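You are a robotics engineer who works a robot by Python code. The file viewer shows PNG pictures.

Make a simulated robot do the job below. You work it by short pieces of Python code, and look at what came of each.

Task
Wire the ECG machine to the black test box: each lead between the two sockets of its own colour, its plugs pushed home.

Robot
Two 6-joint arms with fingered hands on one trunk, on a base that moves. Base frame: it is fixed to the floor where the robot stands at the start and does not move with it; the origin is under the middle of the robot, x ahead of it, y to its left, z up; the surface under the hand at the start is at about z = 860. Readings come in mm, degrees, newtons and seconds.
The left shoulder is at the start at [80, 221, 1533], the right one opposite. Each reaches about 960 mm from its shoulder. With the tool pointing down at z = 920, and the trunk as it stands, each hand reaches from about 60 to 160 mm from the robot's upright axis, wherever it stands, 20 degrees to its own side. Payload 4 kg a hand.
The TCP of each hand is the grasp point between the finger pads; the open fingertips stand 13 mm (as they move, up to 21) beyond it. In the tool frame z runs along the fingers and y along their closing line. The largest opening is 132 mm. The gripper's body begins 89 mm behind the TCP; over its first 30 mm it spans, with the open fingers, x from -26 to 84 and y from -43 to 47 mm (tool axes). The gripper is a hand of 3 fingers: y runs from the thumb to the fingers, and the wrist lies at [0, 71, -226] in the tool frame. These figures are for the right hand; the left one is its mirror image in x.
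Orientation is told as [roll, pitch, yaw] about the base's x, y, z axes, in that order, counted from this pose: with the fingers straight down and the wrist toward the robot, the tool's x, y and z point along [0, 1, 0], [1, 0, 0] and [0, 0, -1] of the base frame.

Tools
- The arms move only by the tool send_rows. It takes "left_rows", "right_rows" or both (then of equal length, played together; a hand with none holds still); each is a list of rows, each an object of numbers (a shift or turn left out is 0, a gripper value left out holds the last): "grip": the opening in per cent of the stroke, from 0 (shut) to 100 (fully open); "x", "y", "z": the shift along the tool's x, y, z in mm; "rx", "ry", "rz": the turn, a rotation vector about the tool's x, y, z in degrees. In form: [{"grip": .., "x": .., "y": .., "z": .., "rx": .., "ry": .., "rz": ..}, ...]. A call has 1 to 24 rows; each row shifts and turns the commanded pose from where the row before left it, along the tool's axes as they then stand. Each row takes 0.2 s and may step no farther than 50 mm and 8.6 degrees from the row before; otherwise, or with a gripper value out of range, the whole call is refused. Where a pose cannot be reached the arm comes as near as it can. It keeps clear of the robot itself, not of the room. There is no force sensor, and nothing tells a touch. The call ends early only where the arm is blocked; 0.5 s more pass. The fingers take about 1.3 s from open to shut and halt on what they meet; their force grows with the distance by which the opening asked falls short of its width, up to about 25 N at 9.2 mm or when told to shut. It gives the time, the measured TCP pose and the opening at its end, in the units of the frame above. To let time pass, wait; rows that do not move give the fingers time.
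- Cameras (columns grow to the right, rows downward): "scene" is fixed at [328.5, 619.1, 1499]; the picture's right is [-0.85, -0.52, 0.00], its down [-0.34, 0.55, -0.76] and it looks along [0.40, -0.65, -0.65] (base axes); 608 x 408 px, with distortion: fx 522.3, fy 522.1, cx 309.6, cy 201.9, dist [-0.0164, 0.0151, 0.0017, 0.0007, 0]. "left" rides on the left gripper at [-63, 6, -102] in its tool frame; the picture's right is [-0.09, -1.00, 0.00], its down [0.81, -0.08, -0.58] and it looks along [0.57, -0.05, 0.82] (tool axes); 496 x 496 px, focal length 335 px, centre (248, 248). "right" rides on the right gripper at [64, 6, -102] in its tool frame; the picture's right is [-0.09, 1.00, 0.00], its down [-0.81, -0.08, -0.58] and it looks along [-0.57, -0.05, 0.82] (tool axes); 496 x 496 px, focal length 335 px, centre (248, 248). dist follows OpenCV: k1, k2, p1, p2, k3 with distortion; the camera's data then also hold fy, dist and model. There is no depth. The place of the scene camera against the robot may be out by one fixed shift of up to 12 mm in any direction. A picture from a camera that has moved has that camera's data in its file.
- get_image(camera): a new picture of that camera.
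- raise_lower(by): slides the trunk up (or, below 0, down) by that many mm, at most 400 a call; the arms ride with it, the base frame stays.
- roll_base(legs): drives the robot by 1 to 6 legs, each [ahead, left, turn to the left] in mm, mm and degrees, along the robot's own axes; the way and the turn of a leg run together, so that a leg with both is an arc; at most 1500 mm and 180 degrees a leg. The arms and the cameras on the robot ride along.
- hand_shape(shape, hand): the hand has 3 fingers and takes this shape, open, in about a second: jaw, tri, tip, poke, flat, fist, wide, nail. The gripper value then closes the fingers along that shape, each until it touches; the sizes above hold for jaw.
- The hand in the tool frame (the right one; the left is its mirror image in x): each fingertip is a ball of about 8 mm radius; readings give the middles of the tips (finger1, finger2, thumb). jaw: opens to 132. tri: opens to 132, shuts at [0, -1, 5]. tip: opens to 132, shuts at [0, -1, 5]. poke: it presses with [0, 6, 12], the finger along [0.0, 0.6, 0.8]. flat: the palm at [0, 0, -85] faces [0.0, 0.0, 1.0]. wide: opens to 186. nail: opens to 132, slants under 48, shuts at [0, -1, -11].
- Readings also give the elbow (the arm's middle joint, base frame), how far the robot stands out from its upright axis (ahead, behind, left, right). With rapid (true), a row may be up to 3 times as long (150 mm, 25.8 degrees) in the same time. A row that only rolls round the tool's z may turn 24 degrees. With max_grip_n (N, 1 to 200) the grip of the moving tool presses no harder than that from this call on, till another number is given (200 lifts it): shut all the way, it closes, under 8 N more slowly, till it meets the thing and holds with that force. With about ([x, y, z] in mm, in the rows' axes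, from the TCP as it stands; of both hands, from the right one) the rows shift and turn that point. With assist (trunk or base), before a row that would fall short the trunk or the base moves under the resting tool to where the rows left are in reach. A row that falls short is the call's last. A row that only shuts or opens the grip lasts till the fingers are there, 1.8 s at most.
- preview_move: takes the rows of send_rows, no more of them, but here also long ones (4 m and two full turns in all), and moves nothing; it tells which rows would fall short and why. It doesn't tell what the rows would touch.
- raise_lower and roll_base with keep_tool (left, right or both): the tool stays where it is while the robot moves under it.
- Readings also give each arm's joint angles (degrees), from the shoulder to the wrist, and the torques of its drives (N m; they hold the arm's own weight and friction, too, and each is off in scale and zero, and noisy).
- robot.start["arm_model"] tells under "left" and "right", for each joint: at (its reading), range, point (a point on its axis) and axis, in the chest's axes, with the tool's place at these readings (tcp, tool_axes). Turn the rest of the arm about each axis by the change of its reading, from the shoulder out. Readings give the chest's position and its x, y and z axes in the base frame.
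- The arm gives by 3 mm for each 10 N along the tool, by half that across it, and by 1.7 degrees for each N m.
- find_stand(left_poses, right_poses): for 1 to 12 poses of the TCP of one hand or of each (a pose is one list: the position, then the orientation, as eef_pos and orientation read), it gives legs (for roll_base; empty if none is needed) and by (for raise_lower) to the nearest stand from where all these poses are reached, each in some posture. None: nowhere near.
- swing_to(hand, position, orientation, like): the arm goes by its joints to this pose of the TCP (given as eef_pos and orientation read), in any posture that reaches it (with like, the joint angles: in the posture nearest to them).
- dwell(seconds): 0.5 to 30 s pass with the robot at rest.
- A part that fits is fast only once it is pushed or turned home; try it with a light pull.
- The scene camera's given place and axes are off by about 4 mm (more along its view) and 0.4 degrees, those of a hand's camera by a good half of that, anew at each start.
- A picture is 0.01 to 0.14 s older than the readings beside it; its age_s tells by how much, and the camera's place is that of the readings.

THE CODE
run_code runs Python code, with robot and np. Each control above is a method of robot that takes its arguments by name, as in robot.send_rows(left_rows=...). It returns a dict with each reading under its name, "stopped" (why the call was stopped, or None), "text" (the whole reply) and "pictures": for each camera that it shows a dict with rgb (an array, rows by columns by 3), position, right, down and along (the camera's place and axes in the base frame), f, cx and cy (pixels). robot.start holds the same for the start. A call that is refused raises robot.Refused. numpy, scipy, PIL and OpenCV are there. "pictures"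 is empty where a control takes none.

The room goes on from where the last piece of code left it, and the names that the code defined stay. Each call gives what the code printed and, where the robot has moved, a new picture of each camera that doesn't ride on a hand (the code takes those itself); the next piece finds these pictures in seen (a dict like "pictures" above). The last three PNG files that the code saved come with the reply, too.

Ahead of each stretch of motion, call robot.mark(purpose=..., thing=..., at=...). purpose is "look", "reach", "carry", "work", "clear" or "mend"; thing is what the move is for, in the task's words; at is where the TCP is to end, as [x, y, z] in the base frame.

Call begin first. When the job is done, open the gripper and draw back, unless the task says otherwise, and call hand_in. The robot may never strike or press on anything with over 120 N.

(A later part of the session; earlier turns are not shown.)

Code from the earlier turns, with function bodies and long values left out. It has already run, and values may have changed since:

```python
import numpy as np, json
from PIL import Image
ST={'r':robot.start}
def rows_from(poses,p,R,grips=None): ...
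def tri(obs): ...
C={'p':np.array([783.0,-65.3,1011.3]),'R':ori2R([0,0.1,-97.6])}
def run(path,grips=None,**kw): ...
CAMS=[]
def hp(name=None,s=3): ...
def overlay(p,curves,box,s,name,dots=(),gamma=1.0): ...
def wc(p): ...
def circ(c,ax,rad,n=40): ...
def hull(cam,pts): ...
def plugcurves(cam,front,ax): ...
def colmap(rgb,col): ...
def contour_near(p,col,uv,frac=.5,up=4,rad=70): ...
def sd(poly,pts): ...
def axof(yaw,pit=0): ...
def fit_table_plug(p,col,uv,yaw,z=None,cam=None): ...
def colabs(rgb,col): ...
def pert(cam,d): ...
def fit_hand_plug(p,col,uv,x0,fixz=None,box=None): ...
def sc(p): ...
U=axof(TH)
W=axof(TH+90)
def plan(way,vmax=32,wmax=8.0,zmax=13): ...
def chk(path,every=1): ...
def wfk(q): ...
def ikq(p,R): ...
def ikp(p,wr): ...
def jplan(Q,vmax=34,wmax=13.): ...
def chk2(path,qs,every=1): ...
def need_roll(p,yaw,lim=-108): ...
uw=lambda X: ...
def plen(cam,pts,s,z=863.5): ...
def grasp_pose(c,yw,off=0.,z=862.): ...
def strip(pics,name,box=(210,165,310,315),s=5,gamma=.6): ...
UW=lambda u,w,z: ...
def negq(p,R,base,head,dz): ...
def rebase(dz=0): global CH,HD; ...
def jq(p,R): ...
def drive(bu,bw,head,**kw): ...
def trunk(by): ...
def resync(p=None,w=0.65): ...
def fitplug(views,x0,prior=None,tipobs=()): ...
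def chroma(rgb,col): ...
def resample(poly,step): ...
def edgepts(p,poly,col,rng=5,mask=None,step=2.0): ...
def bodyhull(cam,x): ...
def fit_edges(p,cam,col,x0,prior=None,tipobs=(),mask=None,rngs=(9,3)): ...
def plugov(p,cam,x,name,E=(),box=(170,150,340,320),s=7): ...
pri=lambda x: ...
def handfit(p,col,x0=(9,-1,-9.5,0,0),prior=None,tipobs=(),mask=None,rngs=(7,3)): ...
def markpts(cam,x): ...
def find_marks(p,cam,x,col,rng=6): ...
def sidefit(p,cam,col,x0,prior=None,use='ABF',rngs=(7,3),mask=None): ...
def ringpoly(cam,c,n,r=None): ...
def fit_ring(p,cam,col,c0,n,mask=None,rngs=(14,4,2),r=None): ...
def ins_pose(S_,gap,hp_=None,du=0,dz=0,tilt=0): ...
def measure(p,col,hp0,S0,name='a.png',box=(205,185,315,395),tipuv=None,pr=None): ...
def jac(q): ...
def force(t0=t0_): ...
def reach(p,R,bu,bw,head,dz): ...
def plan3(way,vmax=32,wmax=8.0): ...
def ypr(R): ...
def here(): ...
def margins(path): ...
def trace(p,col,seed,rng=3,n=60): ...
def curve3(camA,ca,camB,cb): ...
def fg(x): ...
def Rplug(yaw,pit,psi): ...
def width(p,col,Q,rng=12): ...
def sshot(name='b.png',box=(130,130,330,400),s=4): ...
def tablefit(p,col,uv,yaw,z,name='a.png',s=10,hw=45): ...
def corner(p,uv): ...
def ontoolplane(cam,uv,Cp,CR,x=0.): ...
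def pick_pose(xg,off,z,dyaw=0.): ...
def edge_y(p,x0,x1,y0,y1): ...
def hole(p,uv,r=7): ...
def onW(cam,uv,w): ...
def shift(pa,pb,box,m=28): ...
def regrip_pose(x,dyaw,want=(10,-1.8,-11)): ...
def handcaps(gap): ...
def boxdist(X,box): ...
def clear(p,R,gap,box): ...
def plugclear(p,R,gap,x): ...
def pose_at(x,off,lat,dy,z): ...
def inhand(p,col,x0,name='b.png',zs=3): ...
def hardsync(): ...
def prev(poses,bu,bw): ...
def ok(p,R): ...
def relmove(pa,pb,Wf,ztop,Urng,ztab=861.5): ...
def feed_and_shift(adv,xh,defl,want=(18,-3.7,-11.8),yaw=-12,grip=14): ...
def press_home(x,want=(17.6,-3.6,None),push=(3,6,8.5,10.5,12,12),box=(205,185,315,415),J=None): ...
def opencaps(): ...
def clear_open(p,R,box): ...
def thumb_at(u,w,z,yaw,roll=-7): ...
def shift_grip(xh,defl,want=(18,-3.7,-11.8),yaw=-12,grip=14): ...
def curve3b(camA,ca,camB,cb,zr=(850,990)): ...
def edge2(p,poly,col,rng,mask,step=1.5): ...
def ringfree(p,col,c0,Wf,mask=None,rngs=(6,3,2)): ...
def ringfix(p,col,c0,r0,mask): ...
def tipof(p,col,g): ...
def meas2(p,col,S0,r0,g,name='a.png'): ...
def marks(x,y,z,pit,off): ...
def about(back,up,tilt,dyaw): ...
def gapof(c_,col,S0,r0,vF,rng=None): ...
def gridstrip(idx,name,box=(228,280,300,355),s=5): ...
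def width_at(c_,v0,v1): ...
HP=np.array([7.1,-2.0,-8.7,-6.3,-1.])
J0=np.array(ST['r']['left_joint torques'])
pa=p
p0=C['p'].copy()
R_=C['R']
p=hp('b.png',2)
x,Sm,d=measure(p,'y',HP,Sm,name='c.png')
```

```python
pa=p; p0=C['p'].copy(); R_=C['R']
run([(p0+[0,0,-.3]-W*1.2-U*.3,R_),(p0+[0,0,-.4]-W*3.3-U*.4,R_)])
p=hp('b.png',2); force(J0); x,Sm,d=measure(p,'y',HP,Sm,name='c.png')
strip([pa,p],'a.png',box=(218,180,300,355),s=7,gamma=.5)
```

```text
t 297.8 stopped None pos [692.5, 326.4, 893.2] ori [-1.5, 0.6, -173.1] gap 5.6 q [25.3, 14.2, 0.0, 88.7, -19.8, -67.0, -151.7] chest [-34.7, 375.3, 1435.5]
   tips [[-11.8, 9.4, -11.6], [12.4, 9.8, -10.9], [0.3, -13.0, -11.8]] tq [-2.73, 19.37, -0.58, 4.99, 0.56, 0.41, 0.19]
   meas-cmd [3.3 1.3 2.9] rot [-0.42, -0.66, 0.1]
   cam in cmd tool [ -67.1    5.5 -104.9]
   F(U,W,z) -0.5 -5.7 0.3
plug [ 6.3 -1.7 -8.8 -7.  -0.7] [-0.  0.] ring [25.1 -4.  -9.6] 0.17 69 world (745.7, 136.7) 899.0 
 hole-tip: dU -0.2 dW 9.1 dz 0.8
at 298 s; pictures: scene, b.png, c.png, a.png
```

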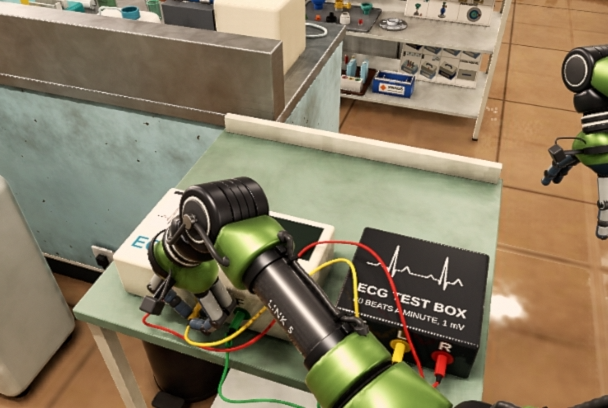

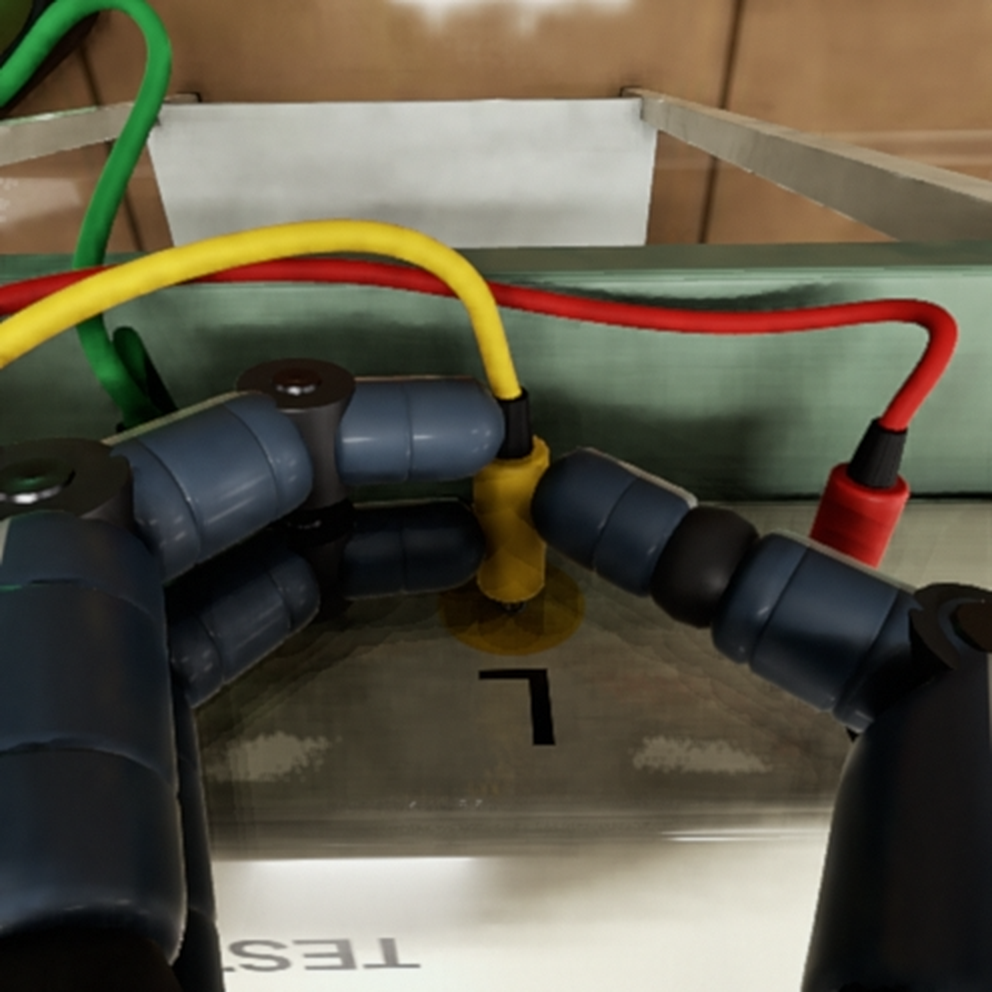

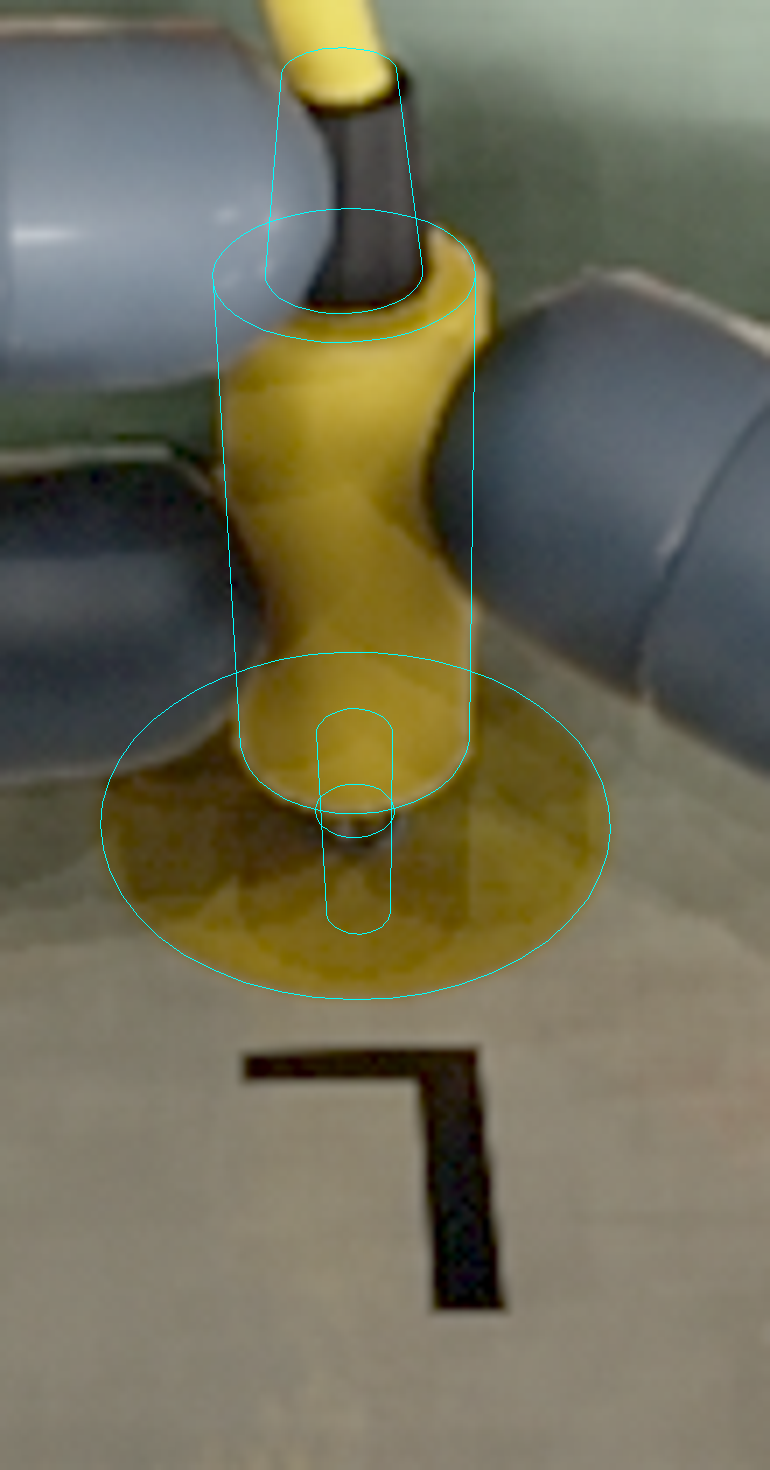

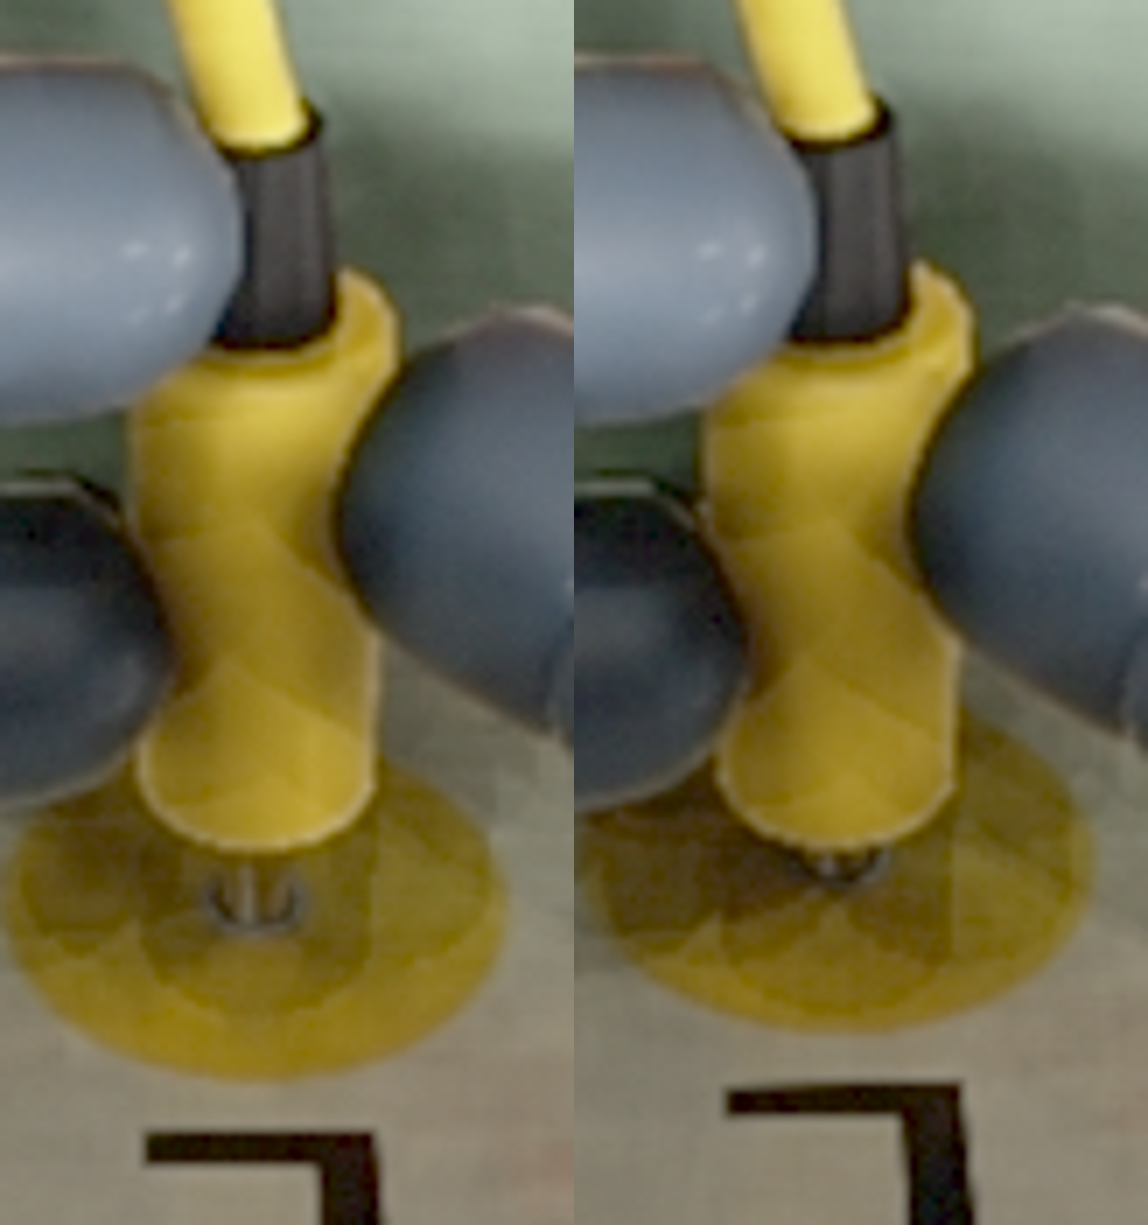

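```python
shift_grip([6.8,-1.8,-7.7],2.3)
p=hp('b.png',2); x,Sm2,d=measure(p,'y',np.array([18,-3.7,-11.8,-11,0.]),UW(746,139,899.3),name='a.png')
strip([CAMS[102],CAMS[121],p],'c.png',box=(205,185,315,385),s=5,gamma=.6)
```

```text
t 299.2 stopped None pos [689.4, 339.0, 888.1] ori [0.4, 0.5, -178.9] gap 18.4 q [28.3, 12.4, 0.0, 90.3, -12.7, -63.9, -160.1] chest [-34.8, 374.8, 1435.5]
   tips [[-11.7, 17.3, -10.7], [11.8, 16.7, -10.9], [-0.3, -18.4, -11.7]] tq [-0.35, 15.8, -0.67, 5.45, -0.11, 0.25, -0.11]
   meas-cmd [2.1 0.5 2.1] rot [-0.39, -0.51, 0.15]
   cam in cmd tool [ -65.7    5.4 -103.4]
plug [ 14.9  -3.5 -14.3 -11.5   2.8] [-0.  0.] ring [ 34.4  -7.5 -13.1] 0.16 79 world (745.9, 140.6) 899.1 
 hole-tip: dU 0.1 dW 8.0 dz 0.2
at 299 s; pictures: scene, b.png, a.png, c.png
```

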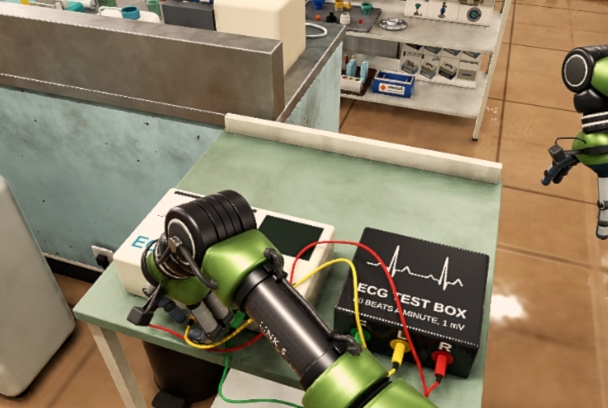

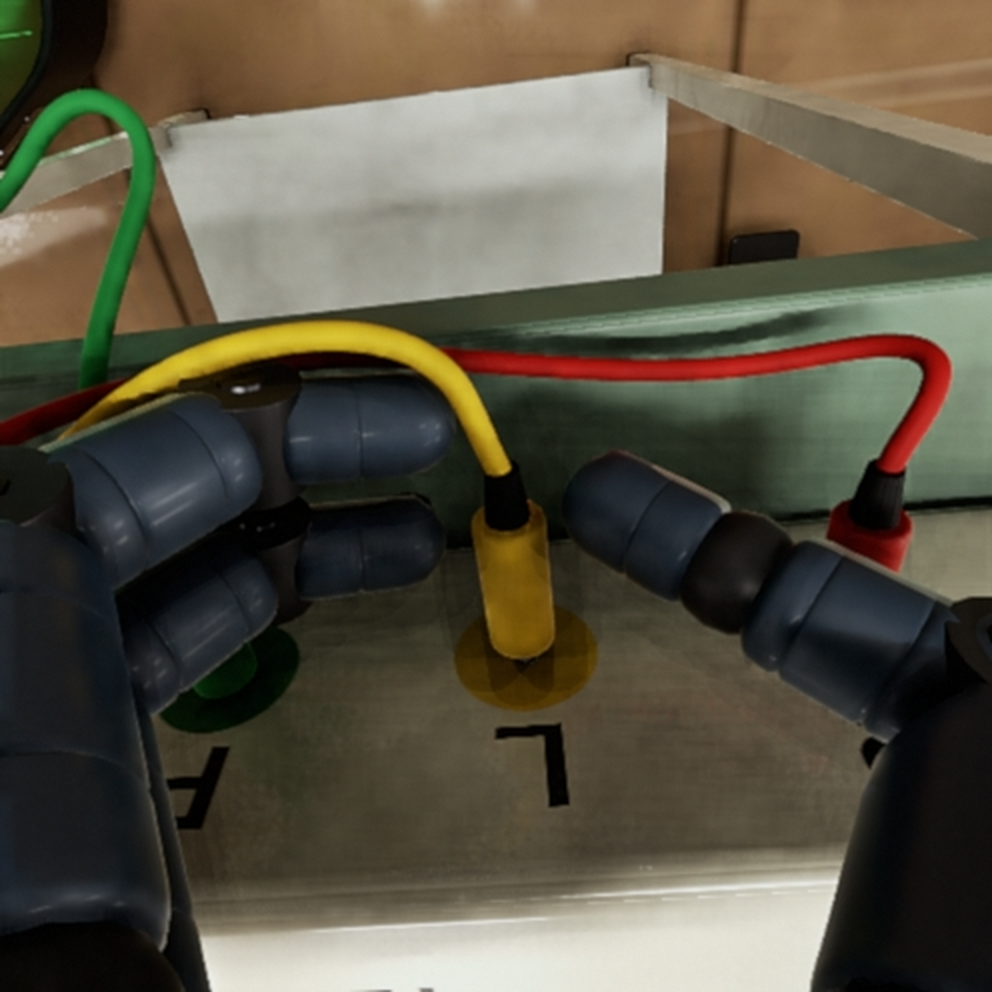

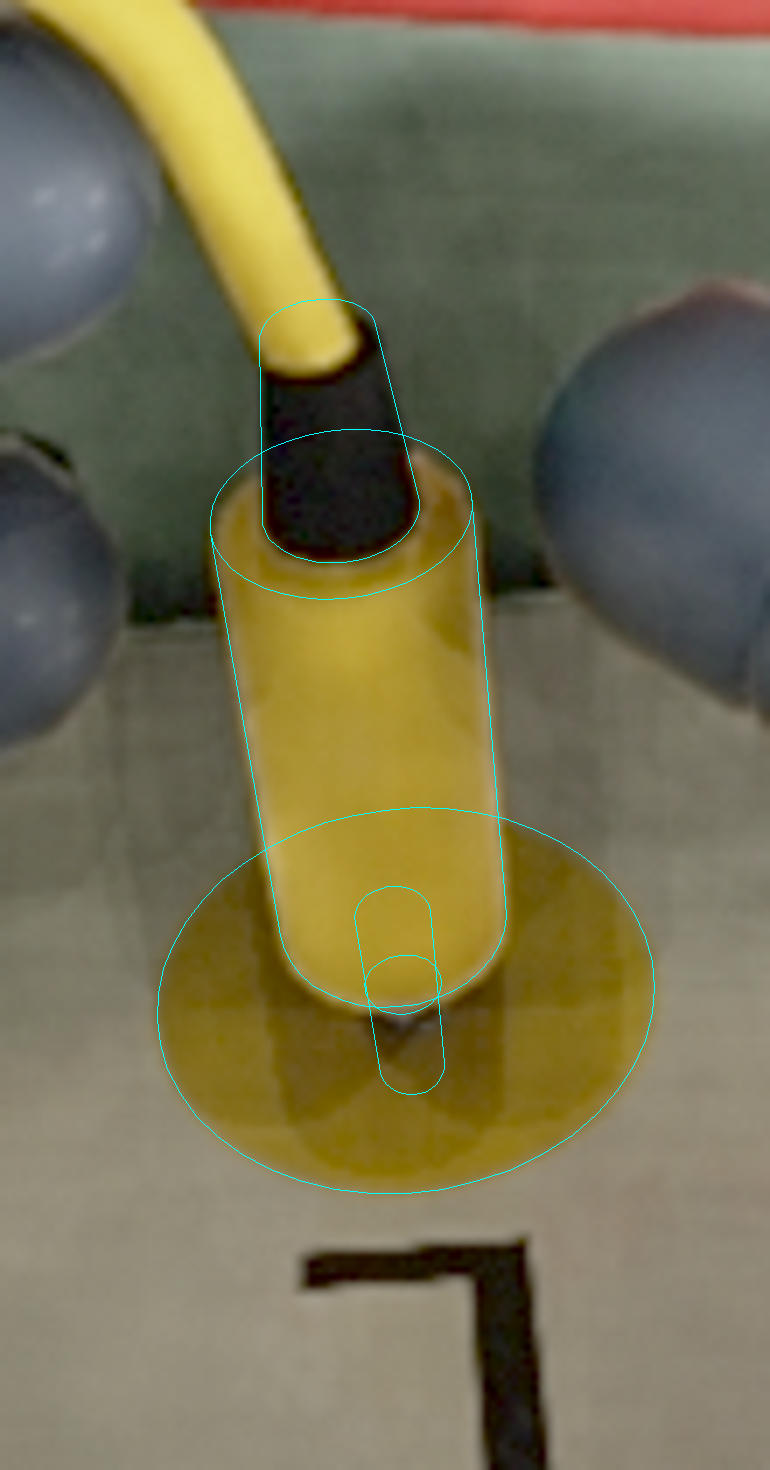

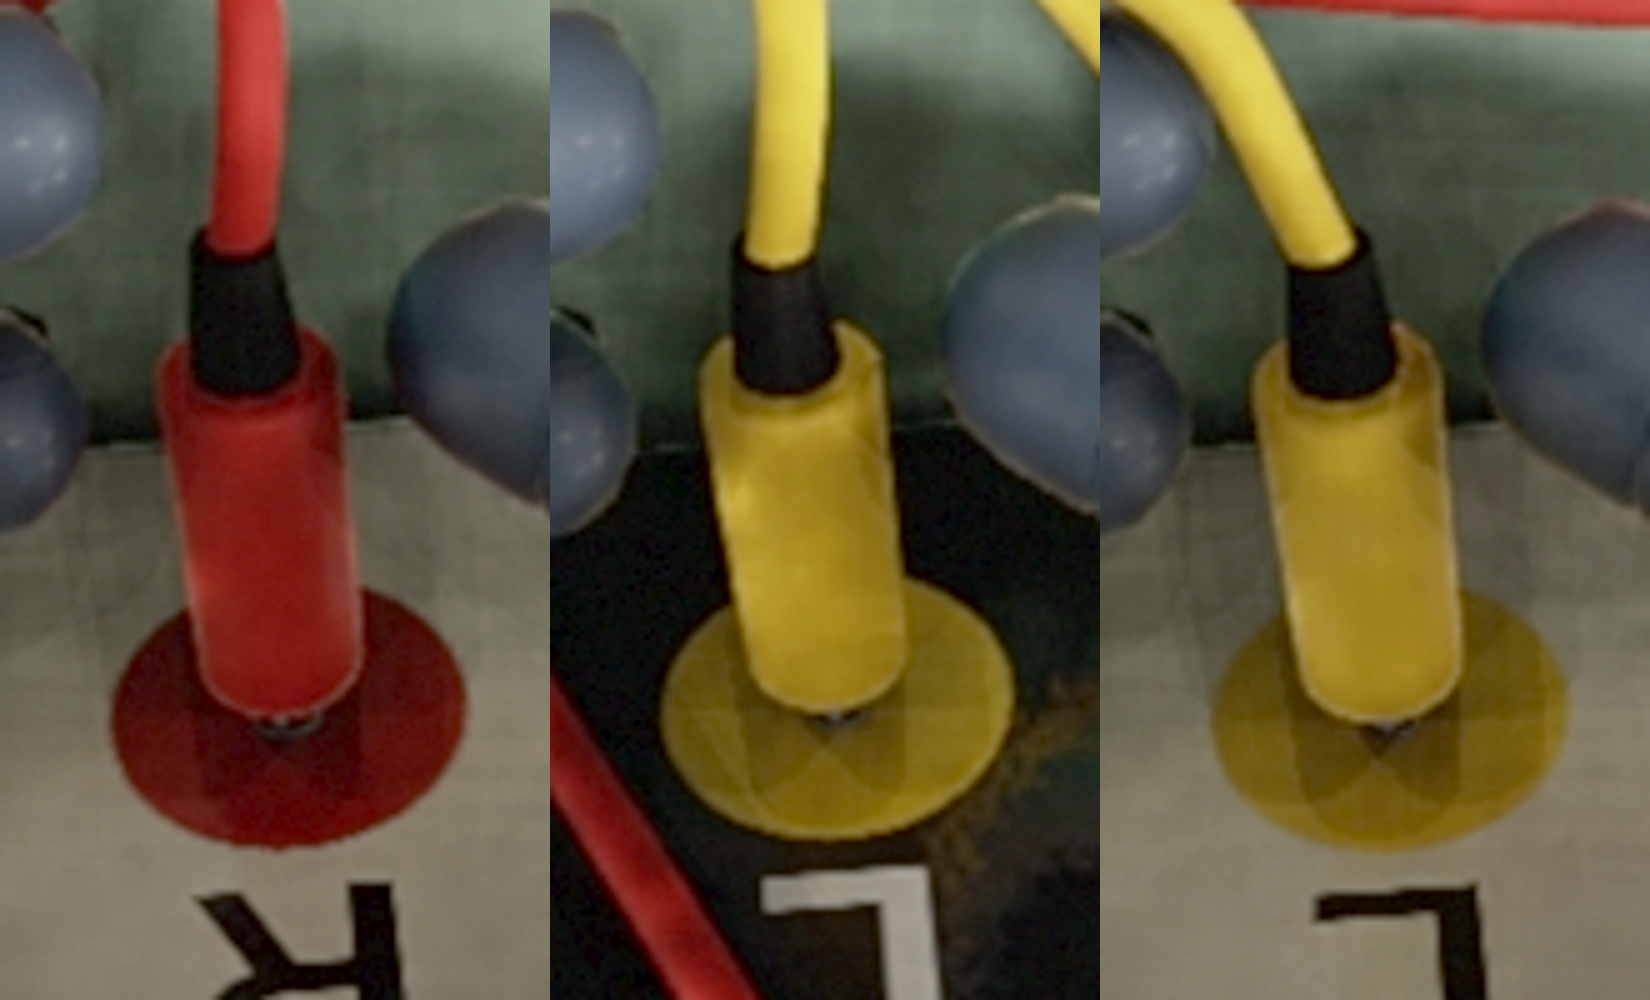

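```python
J0,b,c=press_home(np.array([17.2,-3.8,-11.8,-11.5,0]),push=(3,6,9,12,14.5,16,16))
gridstrip([104,125,len(CAMS)-1],'c.png')
```

```text
adjust (0.3, 0.3) 0.0
t 300.6 stopped None pos [690.0, 339.2, 888.5] ori [0.4, 0.6, -178.8] gap 4.4 q [28.4, 12.4, 0.0, 90.2, -12.7, -63.9, -160.0] chest [-35.0, 375.1, 1435.5]
   tips [[-11.4, 7.3, -9.4], [12.4, 9.5, -10.3], [-0.8, -15.0, -10.8]] tq [-0.36, 16.65, -0.96, 5.47, 0.12, 0.37, 0.08]
   meas-cmd [2.5 0.3 2.5] rot [-0.39, -0.61, 0.25]
   cam in cmd tool [ -65.1    6.  -105.4]
t 302.2 stopped None pos [692.6, 333.3, 887.6] ori [0.4, 0.4, -178.8] gap 3.8 q [27.4, 13.4, 0.0, 88.7, -13.4, -63.9, -158.9] chest [-35.8, 379.4, 1435.8]
   tips [[-11.7, 5.4, -12.1], [12.1, 9.3, -12.2], [0.5, -10.9, -14.0]] tq [-11.12, 24.85, -0.2, 6.89, 3.05, 1.58, 1.04]
   meas-cmd [ 1.5 10.   1.6] rot [-0.39, -0.41, 0.25]
   cam in cmd tool [ -74.3    6.2 -103. ]
   F(U,W,z) 2.1 -22.7 0.8
at 302 s; pictures: scene, b.png, a.png, c.png
```

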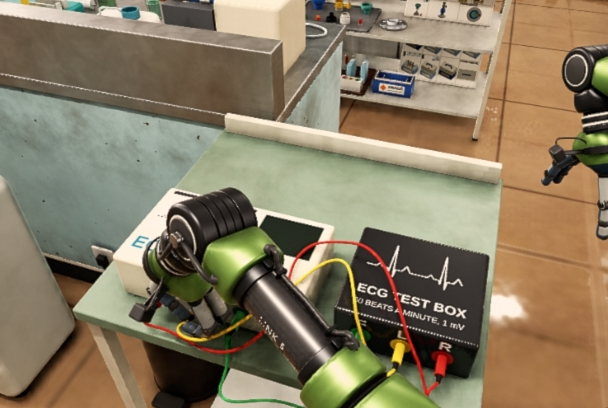

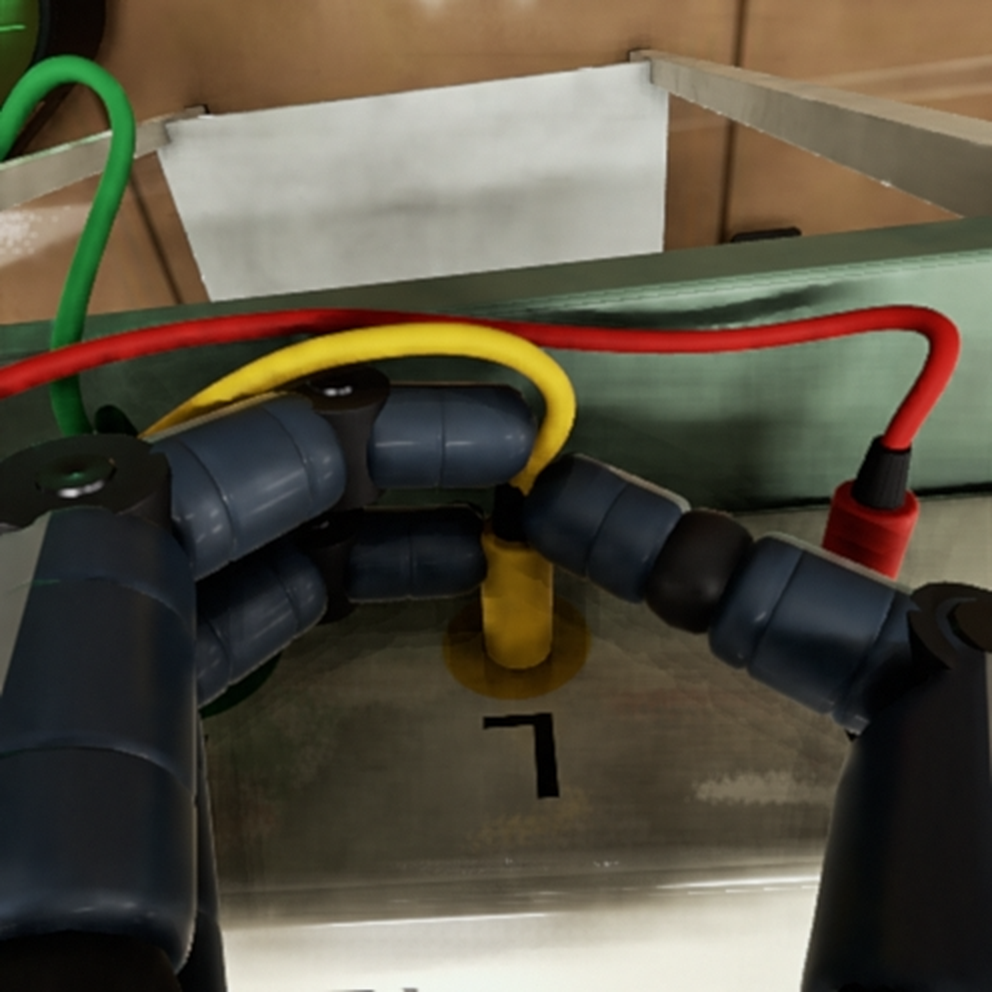

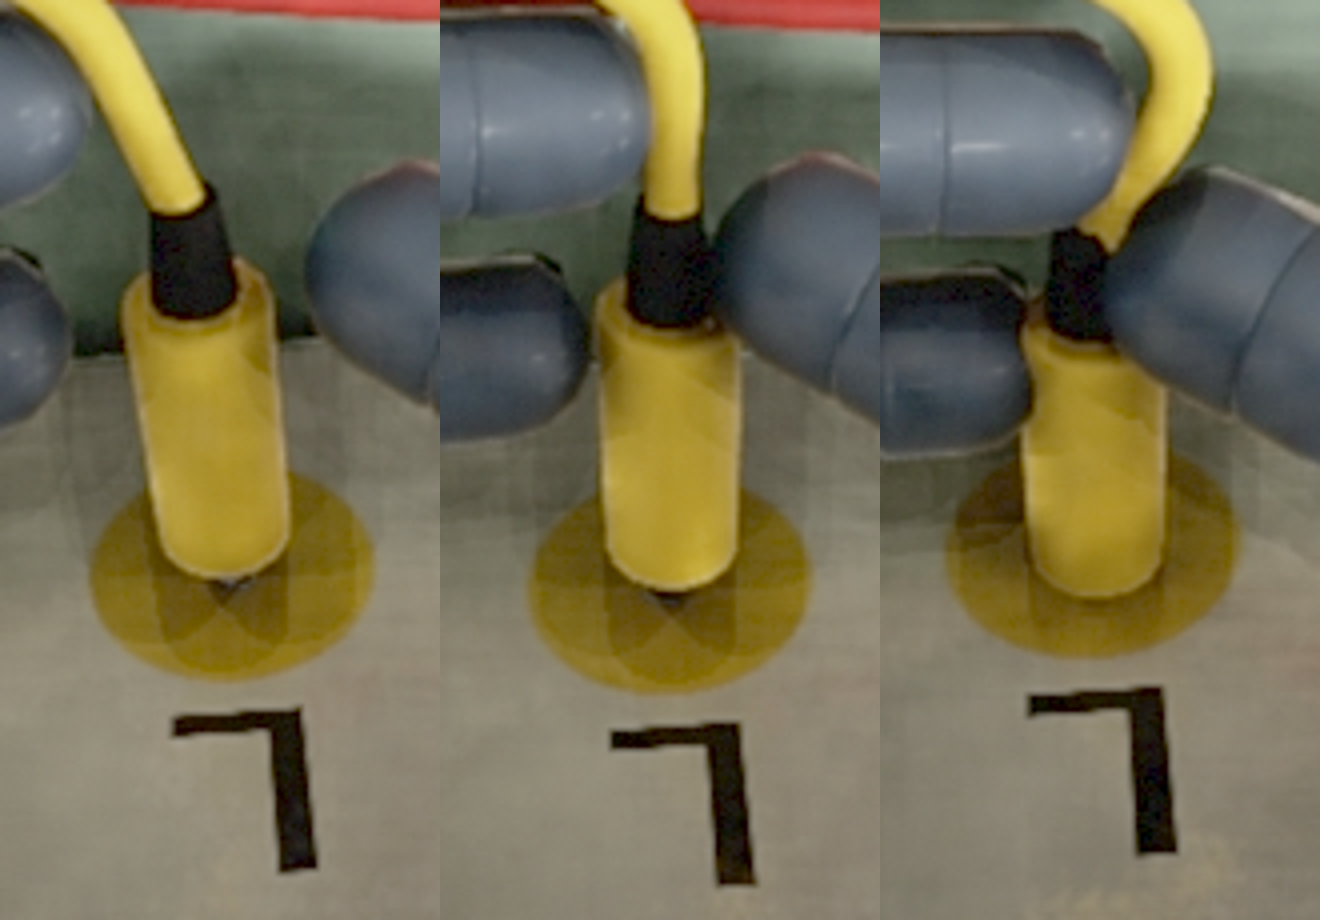

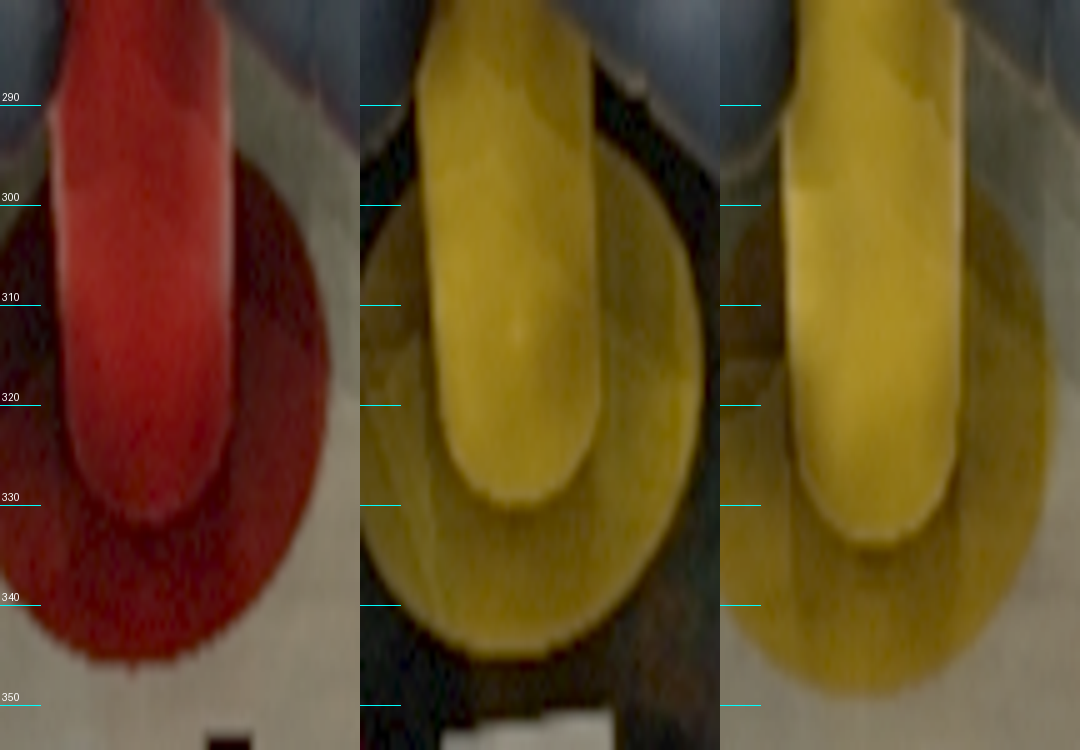

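```python
p0=C['p'].copy(); R_=C['R']
robot.mark(purpose='work',thing='light pull on the yellow plug at the ECG',at=[float(v) for v in p0+W*13])
run([(p0+W*d_,R_) for d_ in (5,10,13)])
d_=hp('b.png',2); force(J0)
n_=len(CAMS); gridstrip([n_-2,n_-1],'a.png')
```

```text
t 303.3 stopped None pos [691.3, 334.0, 889.6] ori [0.6, 0.4, -179.2] gap 3.9 q [28.1, 12.7, 0.0, 89.9, -12.6, -63.9, -159.9] chest [-33.1, 375.3, 1434.9]
   tips [[-11.8, 3.8, -11.0], [12.0, 8.3, -11.5], [0.5, -10.9, -14.0]] tq [1.35, 16.29, -0.37, 5.86, -0.56, -0.07, -0.33]
   meas-cmd [ 3.2 -1.9  3.6] rot [-0.59, -0.41, -0.15]
   cam in cmd tool [ -63.2    4.6 -103.8]
   F(U,W,z) 0.6 3.0 1.7
at 303 s; pictures: scene, b.png, a.png
```

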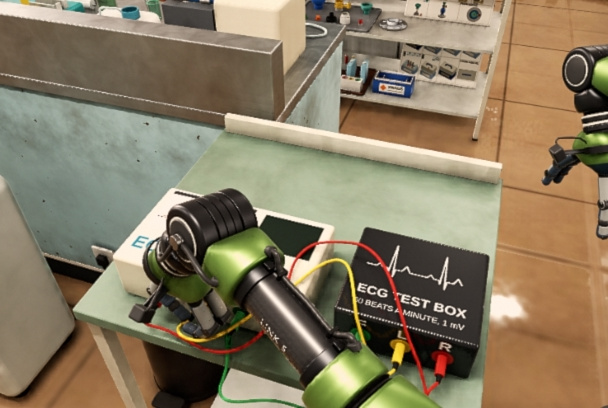

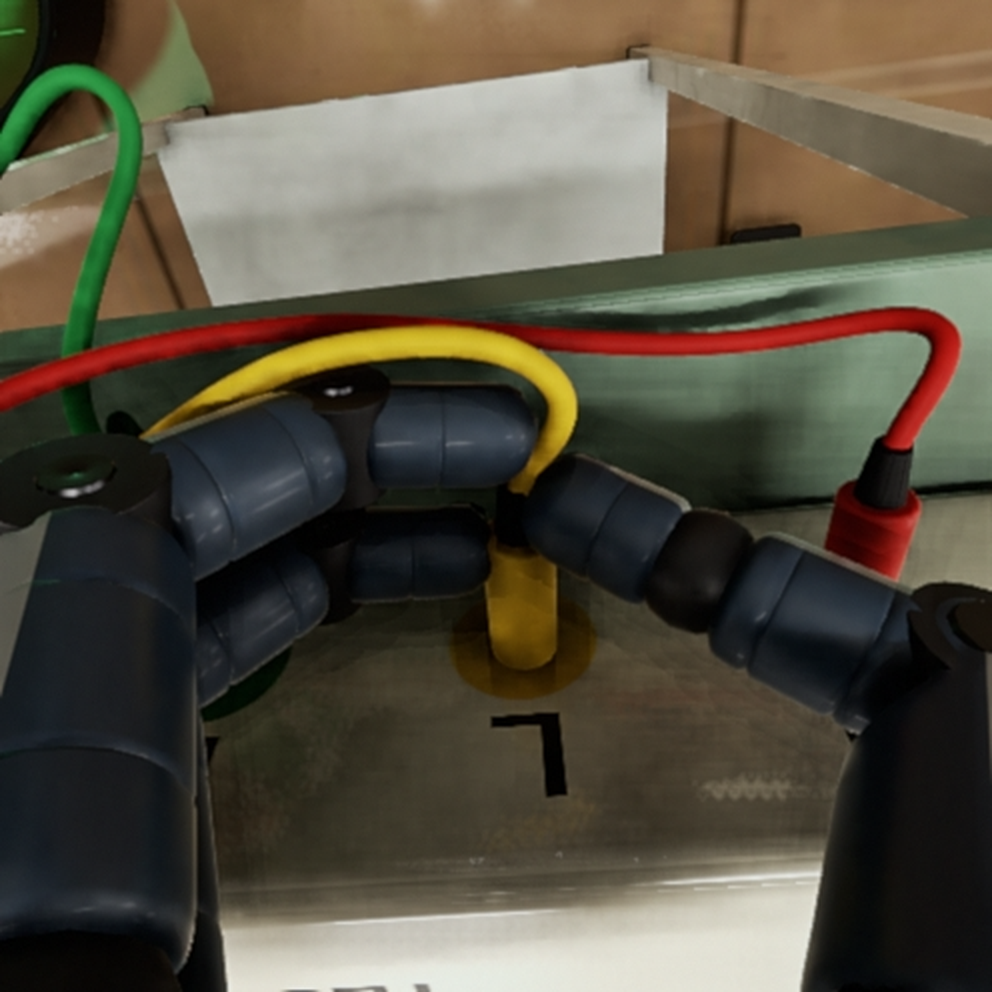

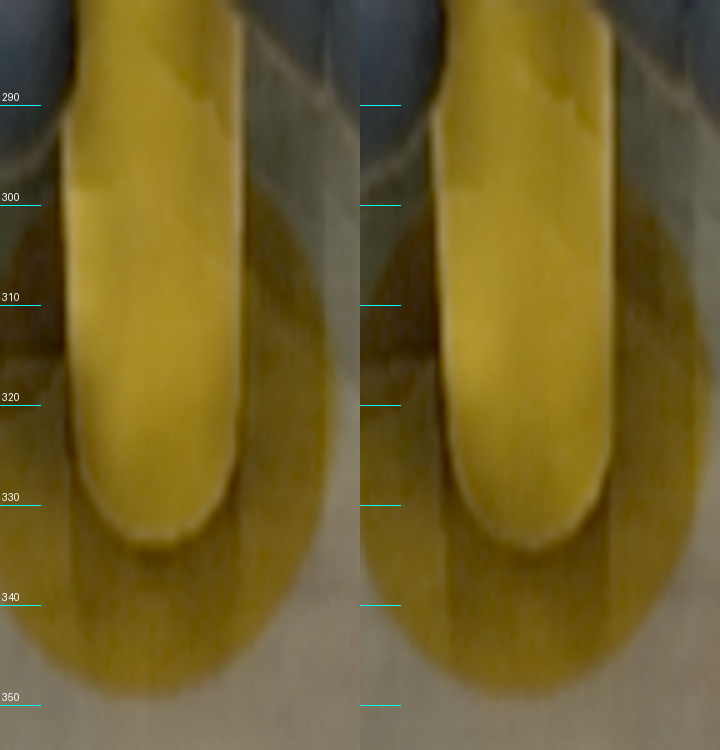

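```python
run([(C['p']+W*2,C['R'])]); d_=hp('b.png',2); force(J0)
n_=len(CAMS); gridstrip([n_-2,n_-1],'a.png')
```

```text
t 303.6 stopped None pos [691.2, 334.3, 889.8] ori [0.5, 0.4, -179.2] gap 3.9 q [28.1, 12.7, 0.0, 89.9, -12.6, -63.9, -160.0] chest [-33.1, 375.0, 1434.9]
   tips [[-11.8, 3.8, -11.0], [12.0, 8.3, -11.5], [0.5, -10.9, -14.0]] tq [4.81, 16.08, 0.15, 4.84, -1.42, -0.07, -0.55]
   meas-cmd [ 3.5 -3.6  3.8] rot [-0.49, -0.41, -0.15]
   cam in cmd tool [ -61.6    4.2 -104.1]
   F(U,W,z) 5.9 7.0 -1.6
at 304 s; pictures: scene, b.png, a.png
```

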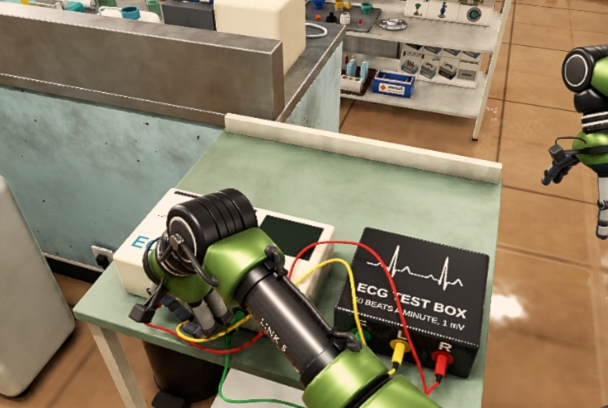

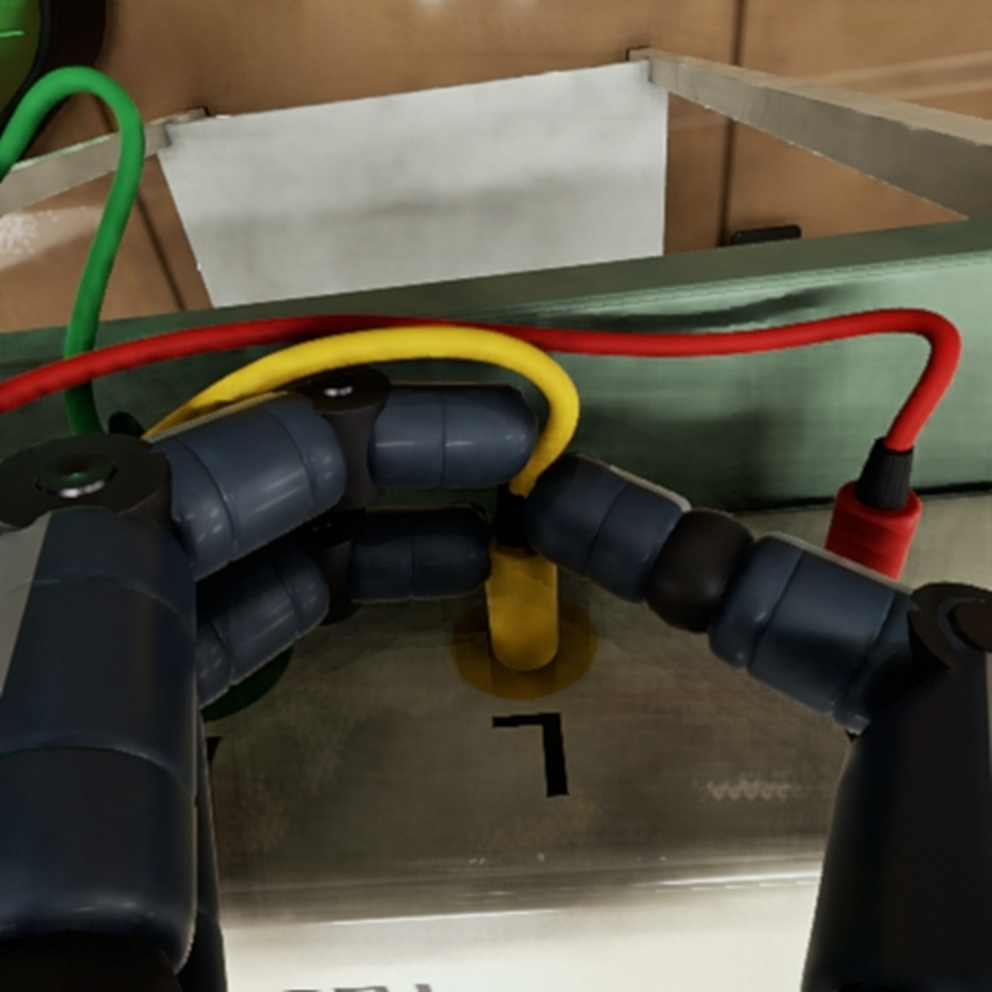

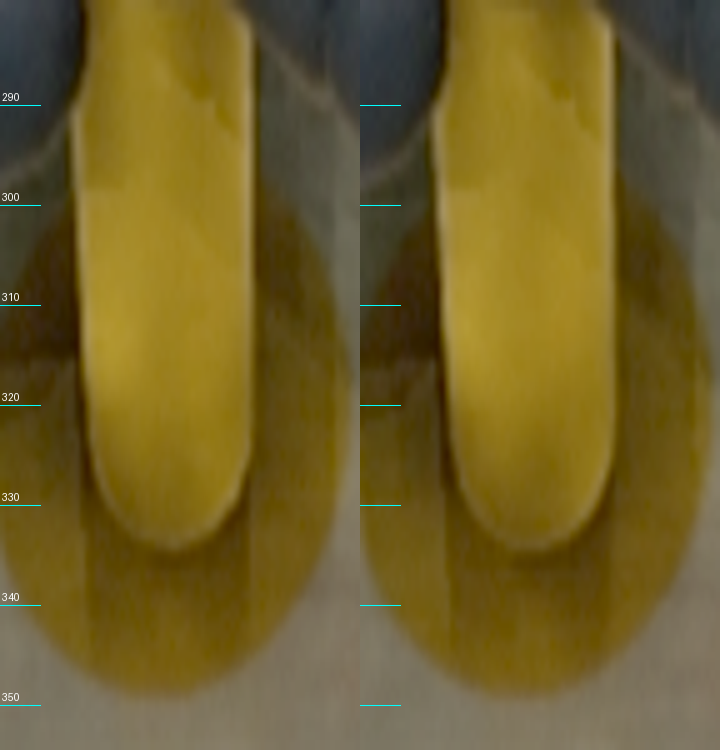

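```python
p0=C['p'].copy(); R_=C['R']; p1=p0-W*4.5
robot.mark(purpose='clear',thing='second yellow lead plug at the ECG',at=[float(v) for v in p1+[0,0,70]])
path=[(p1,R_)]*3+[(p1+[0,0,z],R_) for z in (7,20,38,57,70)]
print(margins(path)); t_=robot.preview_move(left_rows=rows_from(path,C['p'],C['R'],None))['text']; assert 'fall short' not in t_,t_
run(path,[20]*len(path))
p=hp('a.png',2); q=sshot('b.png',box=(100,160,520,408),s=3); print(uw(C['p']),C['p'][2])
```

```text
[13.0, 13.0, 13.0, 12.0, 12.0, 11.0, 10.0, 10.0]
t 305.7 stopped None pos [690.5, 333.8, 959.0] ori [0.5, 0.5, -179.2] gap 26.2 q [27.9, 14.8, 0.0, 98.9, -11.9, -74.8, -162.4] chest [-34.7, 375.4, 1435.3]
   tips [[-12.3, 21.1, -11.2], [11.8, 21.1, -11.8], [-0.4, -23.2, -10.9]] tq [0.08, 17.7, -0.64, 4.97, -0.13, 0.02, -0.13]
   meas-cmd [1.8 0.3 3. ] rot [-0.49, -0.51, -0.15]
   cam in cmd tool [ -66.1    6.3 -103.2]
(745.9, 170.7) 955.9697589647765
at 306 s; pictures: scene, a.png, b.png
```

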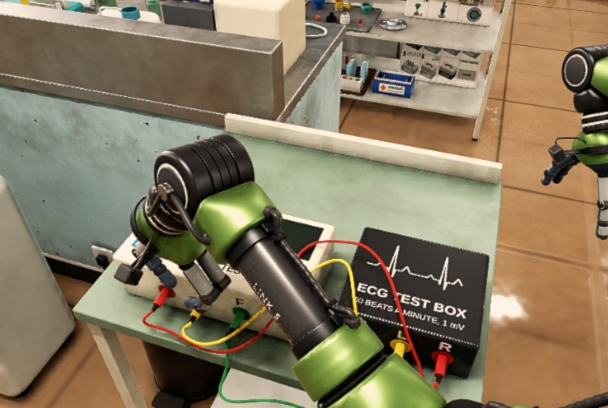

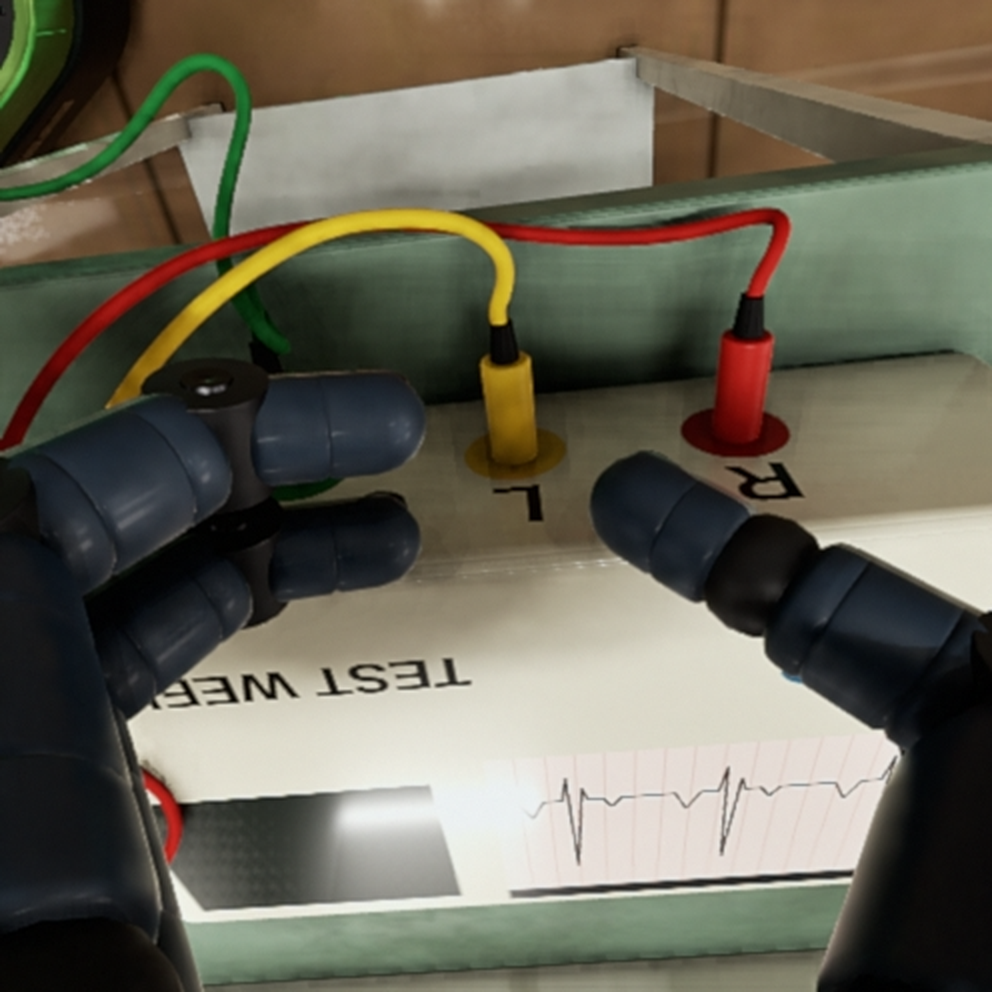

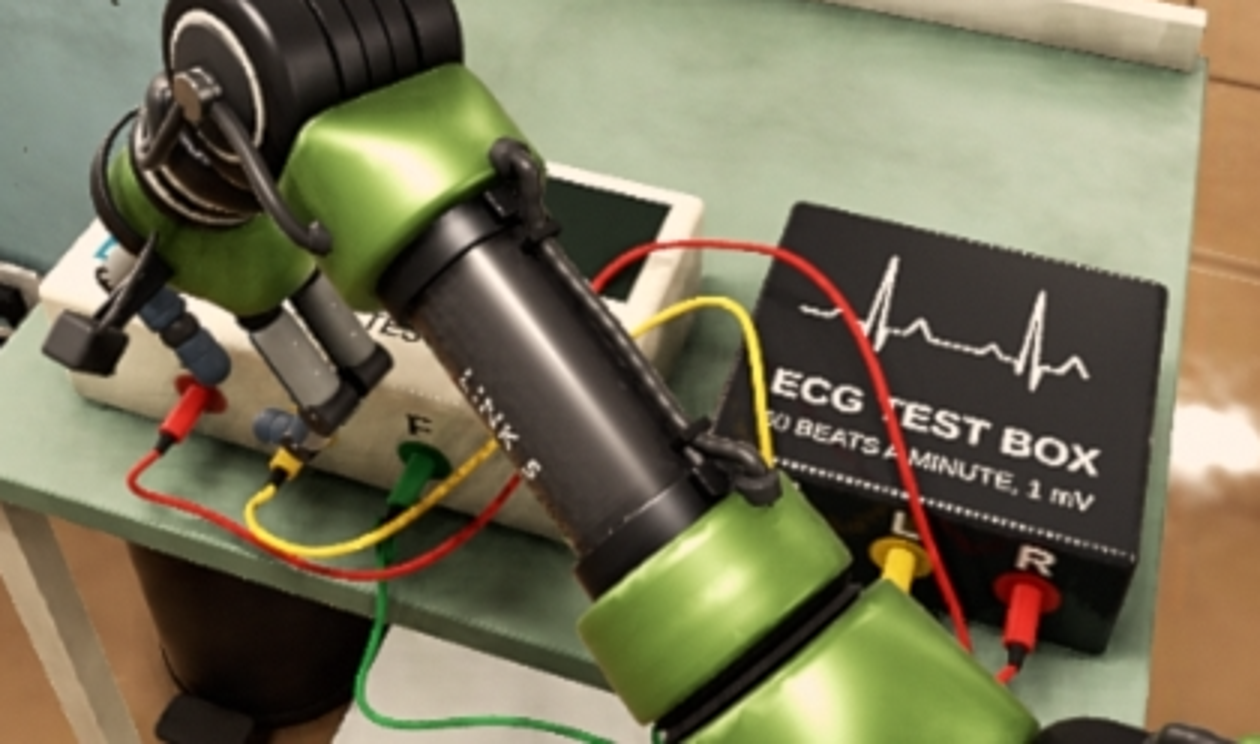

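```python
Pend=UW(625,135,1105)
path=plan3([here(),(UW(725,168,1030),-175,0,0),(Pend,-167,0,0)],vmax=36)
print(len(path),margins(path)); t_=robot.preview_move(left_rows=rows_from(path,C['p'],C['R'],None))['text']; print(t_); assert 'fall short' not in t_
robot.mark(purpose='clear',thing='hand clear of the wired ECG machine and test box',at=[float(v) for v in Pend])
run(path,[20,35,60]+[100]*(len(path)-3))
p=hp('a.png',2); q=sshot('b.png',box=(60,130,520,408),s=3); print(uw(C['p']),C['p'][2])
Image.fromarray(p['rgb']).crop((0,0,496,160)).resize((1984,640),Image.BICUBIC).save('c.png')
```

```text
8 [10.0, 11.0, 12.0, 14.0, 16.0, 12.0, 9.0, 7.0]
every row is in reach
left fingertips at the last pose, as now bent (base frame): [[556.0, 281.0, 1119.0], [561.0, 257.0, 1119.0], [601.0, 279.0, 1119.0]]
t 307.9 stopped None pos [579.6, 273.7, 1106.5] ori [0.6, 0.4, -167.3] gap 132.0 q [12.7, 17.8, 0.0, 123.6, -28.6, -108.0, -151.5] chest [-34.7, 375.2, 1435.4]
   tips [[-12.6, 74.7, 4.8], [12.4, 73.6, 5.0], [0.5, -76.0, 3.6]] tq [-0.01, 15.63, -0.16, 3.77, -0.19, 0.12, -0.01]
   meas-cmd [0.7 2.1 1.5] rot [-0.5, -0.52, -0.3]
   cam in cmd tool [ -67.7    5.  -102.5]
(625.0, 135.0) 1105.0000000000002
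at 308 s; pictures: scene, a.png, b.png, c.png
```

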